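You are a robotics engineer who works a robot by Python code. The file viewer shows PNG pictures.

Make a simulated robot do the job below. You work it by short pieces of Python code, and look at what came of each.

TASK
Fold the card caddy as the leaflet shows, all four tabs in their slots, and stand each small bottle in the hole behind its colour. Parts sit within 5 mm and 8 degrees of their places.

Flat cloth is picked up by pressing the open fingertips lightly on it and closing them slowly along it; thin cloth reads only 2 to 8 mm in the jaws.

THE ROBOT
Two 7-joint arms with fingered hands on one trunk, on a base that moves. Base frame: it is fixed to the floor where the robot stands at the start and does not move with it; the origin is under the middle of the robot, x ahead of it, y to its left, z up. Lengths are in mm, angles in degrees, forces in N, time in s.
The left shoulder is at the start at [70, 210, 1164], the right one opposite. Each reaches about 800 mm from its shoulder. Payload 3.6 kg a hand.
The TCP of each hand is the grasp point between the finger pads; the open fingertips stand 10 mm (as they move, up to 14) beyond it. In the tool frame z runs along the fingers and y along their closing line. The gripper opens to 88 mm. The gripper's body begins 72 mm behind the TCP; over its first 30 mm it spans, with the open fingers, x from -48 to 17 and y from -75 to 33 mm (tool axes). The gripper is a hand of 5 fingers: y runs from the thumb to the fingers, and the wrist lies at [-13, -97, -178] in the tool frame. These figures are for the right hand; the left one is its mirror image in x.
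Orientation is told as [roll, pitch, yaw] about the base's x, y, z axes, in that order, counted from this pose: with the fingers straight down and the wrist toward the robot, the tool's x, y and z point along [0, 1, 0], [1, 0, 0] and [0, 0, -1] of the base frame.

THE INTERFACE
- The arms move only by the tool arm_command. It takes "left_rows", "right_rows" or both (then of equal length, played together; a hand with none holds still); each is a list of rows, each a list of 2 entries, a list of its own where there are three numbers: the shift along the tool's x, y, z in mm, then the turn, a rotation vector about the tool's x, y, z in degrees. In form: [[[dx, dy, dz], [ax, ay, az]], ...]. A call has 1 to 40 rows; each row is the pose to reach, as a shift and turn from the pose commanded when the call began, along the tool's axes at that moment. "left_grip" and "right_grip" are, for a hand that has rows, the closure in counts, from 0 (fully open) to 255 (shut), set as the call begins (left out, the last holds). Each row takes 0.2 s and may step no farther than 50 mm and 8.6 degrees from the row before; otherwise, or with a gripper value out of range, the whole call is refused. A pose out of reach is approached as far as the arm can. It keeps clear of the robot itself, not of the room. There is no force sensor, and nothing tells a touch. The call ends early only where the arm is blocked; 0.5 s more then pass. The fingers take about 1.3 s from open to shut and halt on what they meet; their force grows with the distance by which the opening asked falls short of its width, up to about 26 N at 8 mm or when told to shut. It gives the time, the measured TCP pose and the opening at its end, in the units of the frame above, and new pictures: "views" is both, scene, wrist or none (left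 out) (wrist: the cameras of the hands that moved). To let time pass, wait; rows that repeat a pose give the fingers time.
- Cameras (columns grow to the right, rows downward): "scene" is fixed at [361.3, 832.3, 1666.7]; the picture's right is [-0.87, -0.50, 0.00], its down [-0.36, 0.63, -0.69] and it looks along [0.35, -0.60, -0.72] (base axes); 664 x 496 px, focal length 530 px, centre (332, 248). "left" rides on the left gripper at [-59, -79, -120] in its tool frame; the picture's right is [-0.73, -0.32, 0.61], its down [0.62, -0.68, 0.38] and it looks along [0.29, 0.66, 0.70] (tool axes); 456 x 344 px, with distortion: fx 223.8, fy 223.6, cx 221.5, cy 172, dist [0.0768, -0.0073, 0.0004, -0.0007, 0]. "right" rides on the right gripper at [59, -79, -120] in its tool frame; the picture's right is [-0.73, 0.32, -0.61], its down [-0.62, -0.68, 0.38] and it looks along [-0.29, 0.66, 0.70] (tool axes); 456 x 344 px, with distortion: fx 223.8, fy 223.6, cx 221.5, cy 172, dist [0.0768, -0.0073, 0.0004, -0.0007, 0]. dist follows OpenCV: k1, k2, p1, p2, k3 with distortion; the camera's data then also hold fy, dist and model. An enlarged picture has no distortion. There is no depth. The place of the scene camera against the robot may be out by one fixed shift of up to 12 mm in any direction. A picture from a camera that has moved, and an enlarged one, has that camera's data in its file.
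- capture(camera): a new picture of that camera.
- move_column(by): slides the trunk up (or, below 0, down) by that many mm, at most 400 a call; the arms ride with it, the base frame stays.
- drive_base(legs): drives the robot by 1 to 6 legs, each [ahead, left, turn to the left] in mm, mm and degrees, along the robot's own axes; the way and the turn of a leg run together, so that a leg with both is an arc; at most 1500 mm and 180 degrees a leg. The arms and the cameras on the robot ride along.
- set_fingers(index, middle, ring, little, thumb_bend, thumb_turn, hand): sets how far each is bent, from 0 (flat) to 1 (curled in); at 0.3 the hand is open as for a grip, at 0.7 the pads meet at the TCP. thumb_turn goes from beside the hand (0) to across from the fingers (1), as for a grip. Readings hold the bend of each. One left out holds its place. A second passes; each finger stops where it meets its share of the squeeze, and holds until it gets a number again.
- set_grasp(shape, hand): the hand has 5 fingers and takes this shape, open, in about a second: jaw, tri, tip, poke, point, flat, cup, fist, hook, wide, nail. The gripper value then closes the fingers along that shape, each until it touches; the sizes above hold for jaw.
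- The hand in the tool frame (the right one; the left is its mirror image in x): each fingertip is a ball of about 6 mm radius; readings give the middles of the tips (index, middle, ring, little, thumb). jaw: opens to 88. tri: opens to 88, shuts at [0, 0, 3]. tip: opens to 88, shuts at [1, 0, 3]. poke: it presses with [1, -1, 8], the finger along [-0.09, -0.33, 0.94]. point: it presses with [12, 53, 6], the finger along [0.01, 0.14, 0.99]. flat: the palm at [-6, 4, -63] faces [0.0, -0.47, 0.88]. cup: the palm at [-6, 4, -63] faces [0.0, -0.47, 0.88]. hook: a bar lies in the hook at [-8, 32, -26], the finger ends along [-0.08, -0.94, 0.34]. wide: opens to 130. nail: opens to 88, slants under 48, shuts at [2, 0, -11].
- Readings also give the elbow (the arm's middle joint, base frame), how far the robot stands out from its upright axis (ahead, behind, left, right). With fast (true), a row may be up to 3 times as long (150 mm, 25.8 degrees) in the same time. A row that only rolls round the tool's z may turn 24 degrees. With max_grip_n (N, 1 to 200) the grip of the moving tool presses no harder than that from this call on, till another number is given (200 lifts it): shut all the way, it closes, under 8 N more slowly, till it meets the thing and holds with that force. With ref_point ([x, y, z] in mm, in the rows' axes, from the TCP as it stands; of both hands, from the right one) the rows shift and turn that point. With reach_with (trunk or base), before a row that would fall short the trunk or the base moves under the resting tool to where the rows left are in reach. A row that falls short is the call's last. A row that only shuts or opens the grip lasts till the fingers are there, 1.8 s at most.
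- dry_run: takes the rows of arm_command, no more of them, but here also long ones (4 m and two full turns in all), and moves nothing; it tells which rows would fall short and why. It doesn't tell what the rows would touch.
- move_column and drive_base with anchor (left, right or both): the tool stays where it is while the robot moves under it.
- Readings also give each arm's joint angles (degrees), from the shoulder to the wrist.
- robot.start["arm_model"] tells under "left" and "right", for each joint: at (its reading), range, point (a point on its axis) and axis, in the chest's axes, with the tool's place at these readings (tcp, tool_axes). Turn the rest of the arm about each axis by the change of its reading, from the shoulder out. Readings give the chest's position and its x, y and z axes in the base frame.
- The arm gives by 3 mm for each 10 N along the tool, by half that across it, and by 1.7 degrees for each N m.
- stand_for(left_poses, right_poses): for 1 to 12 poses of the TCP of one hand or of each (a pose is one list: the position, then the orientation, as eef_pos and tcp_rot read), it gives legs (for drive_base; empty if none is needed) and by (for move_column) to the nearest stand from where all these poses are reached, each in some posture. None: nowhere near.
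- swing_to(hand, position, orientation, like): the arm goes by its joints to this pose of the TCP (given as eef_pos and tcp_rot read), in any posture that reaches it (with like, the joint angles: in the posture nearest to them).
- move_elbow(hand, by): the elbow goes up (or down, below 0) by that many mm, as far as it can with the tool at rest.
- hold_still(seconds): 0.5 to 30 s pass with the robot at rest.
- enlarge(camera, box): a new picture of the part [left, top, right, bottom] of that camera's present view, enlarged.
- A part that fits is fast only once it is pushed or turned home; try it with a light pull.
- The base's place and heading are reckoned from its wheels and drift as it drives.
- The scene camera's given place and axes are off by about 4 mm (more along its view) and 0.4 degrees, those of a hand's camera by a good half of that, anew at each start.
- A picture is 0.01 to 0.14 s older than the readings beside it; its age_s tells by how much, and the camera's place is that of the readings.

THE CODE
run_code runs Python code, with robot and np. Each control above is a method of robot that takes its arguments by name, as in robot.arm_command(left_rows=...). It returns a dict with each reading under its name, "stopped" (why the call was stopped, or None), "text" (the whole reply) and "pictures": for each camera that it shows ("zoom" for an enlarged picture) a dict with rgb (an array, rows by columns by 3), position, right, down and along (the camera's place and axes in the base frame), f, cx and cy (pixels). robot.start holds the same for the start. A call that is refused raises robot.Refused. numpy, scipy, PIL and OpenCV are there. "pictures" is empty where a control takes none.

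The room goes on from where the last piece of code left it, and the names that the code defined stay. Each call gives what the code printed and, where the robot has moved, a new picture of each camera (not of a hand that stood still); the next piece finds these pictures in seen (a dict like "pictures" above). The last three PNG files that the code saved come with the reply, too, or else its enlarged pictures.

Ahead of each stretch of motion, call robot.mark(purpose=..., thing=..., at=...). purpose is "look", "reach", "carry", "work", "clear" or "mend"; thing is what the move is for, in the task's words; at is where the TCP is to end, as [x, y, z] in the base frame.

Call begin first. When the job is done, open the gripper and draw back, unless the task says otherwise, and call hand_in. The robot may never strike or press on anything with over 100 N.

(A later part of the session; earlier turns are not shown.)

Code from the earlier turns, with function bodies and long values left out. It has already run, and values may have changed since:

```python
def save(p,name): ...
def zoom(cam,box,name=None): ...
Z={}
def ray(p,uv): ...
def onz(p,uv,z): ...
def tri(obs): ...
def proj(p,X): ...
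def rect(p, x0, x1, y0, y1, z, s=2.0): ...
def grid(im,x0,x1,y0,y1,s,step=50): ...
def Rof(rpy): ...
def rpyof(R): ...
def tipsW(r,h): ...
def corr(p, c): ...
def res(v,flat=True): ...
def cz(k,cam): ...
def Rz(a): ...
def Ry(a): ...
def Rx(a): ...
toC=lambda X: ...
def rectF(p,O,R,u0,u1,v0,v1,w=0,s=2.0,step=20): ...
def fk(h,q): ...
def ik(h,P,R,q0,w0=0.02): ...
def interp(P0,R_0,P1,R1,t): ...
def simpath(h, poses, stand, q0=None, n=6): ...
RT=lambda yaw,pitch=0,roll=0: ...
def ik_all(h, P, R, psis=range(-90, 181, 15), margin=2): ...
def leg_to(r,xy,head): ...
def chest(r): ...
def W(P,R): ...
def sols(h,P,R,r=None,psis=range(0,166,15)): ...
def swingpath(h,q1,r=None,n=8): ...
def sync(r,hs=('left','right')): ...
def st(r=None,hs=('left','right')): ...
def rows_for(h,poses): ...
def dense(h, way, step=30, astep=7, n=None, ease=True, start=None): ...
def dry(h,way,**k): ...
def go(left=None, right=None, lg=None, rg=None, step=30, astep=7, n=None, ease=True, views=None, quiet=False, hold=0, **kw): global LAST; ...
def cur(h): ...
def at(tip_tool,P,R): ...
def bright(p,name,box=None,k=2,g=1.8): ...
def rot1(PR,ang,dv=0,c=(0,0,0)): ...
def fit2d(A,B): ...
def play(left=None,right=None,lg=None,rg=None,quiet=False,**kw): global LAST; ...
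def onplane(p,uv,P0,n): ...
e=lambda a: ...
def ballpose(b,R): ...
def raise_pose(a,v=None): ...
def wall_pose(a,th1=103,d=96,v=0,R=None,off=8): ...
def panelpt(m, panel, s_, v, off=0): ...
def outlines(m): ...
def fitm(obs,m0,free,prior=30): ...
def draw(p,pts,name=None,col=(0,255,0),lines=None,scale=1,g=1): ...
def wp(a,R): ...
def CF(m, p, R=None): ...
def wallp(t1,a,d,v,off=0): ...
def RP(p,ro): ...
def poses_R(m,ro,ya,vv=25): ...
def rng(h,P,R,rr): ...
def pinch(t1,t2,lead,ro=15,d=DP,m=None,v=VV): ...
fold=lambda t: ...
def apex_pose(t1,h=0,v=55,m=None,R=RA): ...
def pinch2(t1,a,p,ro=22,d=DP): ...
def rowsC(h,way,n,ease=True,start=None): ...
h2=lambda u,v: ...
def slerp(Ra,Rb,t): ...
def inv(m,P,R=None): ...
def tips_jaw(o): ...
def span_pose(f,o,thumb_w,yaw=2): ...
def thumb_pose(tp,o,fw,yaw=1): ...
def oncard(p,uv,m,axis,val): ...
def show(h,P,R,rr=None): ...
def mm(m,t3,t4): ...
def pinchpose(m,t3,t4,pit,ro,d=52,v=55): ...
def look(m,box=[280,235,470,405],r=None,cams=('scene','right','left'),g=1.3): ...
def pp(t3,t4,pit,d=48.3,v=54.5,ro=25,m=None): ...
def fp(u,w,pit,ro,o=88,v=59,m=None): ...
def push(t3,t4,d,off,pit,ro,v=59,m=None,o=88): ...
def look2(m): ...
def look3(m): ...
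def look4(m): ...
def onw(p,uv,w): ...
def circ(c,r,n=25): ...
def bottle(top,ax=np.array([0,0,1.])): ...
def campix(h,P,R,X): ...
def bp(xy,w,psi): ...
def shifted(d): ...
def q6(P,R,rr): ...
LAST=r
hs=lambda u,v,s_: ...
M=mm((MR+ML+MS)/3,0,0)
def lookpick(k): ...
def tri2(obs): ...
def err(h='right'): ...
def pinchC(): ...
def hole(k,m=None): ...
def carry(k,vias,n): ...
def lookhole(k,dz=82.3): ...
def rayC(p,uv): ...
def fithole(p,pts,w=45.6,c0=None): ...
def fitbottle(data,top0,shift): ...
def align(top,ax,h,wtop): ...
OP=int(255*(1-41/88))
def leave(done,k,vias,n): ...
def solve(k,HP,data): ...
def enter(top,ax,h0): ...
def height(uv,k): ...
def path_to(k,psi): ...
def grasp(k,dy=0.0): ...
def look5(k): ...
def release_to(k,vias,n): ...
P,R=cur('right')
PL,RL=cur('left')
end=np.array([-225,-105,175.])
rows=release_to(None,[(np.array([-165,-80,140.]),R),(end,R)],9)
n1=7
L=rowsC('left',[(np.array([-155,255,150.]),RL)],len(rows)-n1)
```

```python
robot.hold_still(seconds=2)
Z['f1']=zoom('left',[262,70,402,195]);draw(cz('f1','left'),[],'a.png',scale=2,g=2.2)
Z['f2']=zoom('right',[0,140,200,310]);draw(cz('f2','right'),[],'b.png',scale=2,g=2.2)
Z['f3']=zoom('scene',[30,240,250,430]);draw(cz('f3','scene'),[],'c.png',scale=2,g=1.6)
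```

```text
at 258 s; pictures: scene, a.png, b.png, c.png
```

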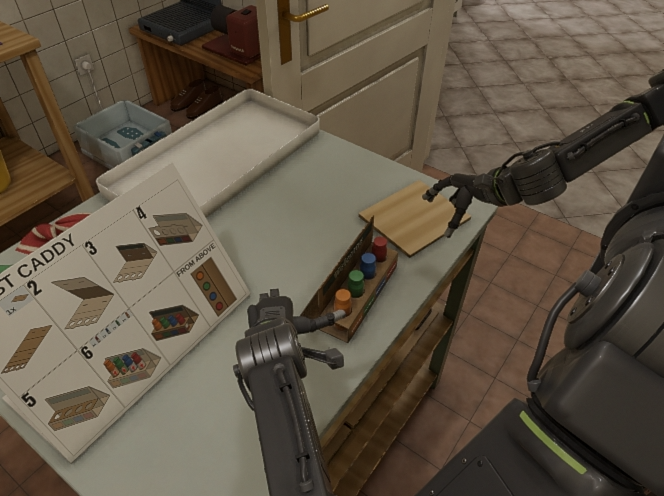

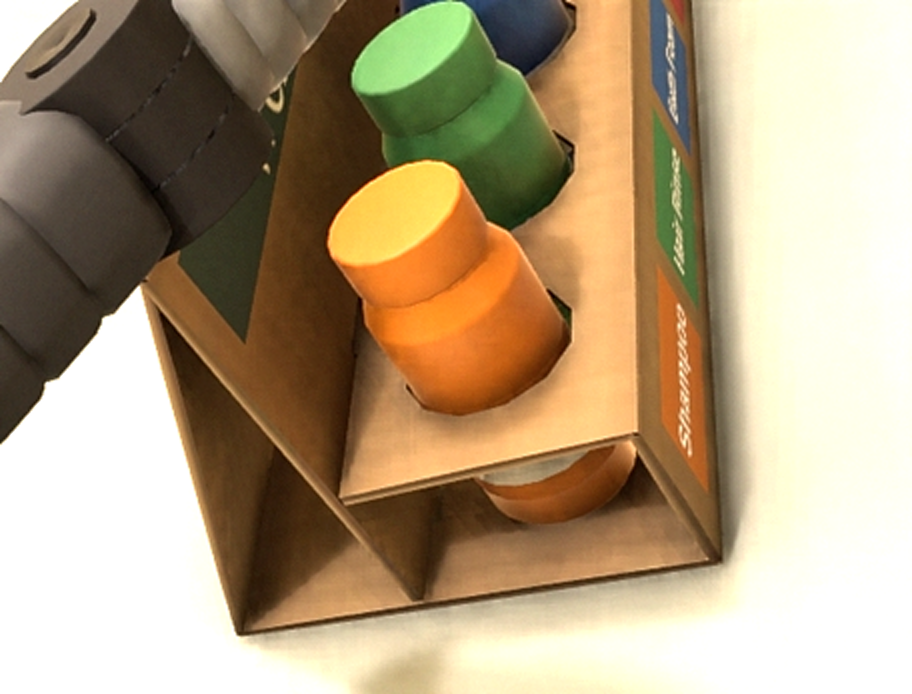

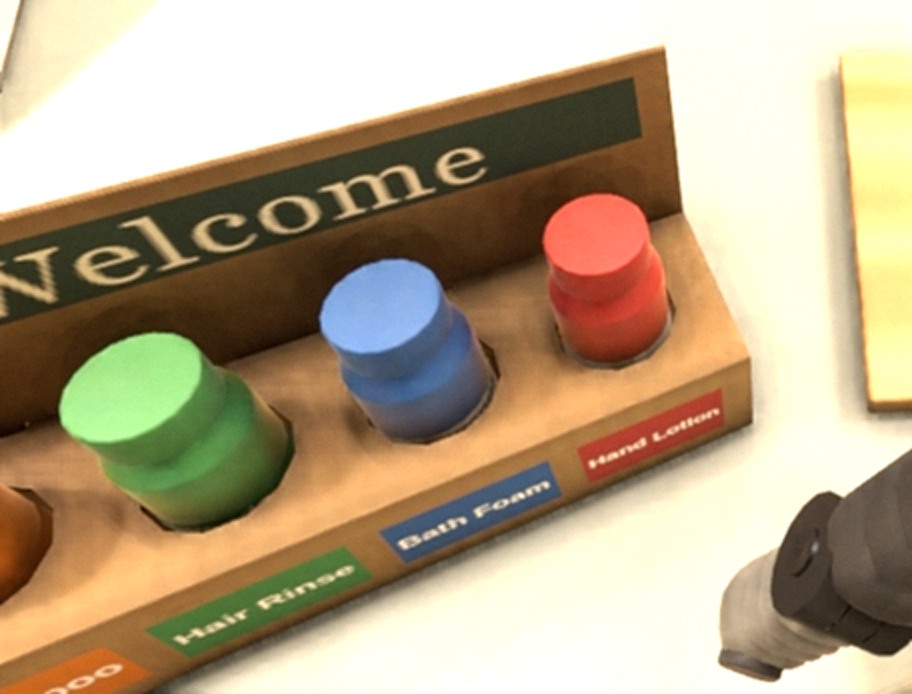

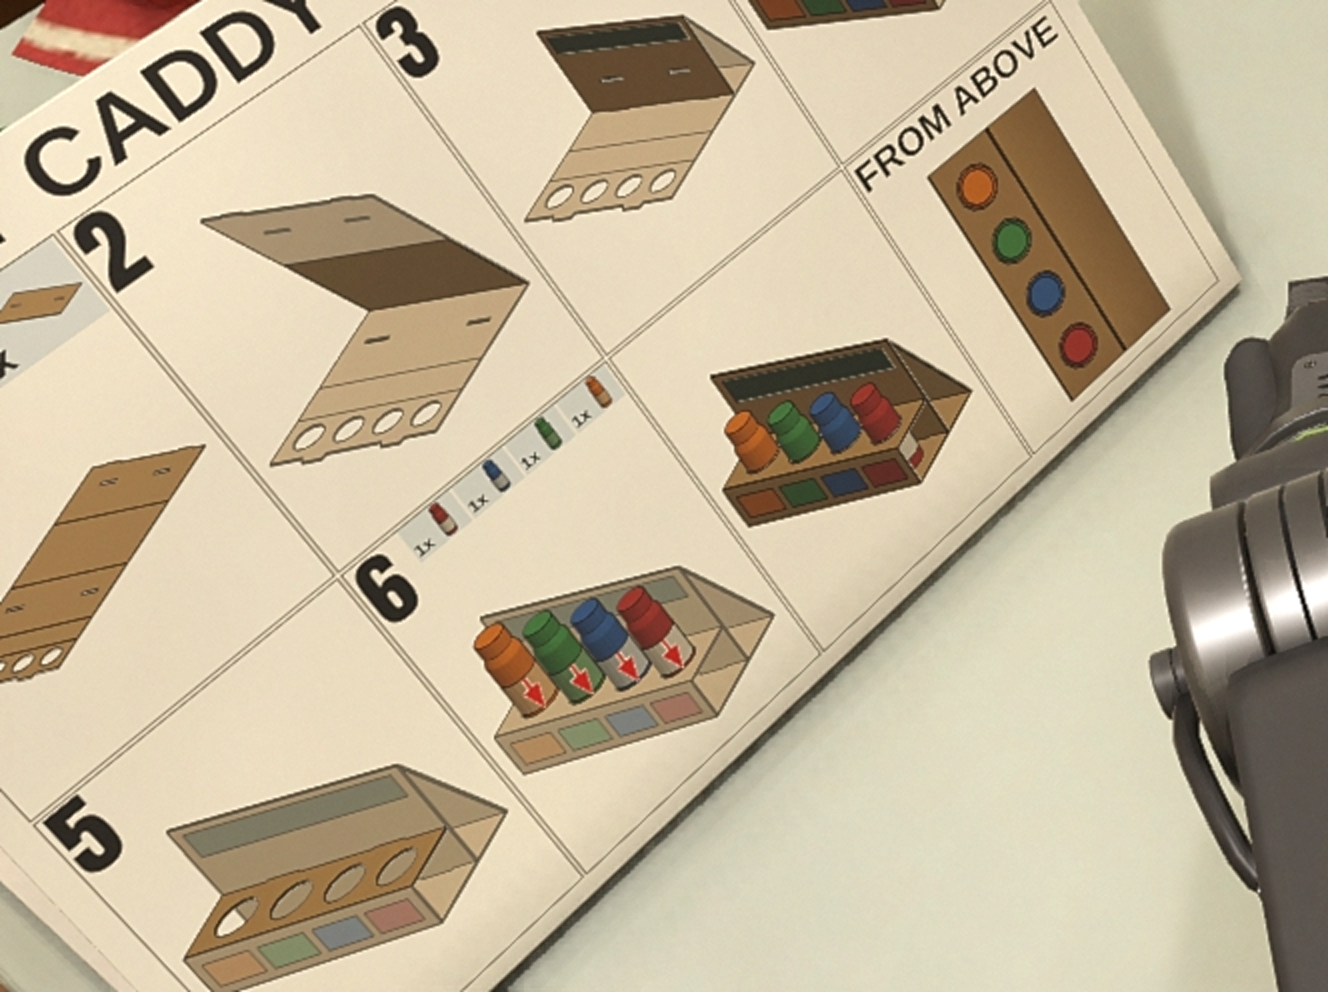

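Request:
hand_in()

```text
Handed in.
```

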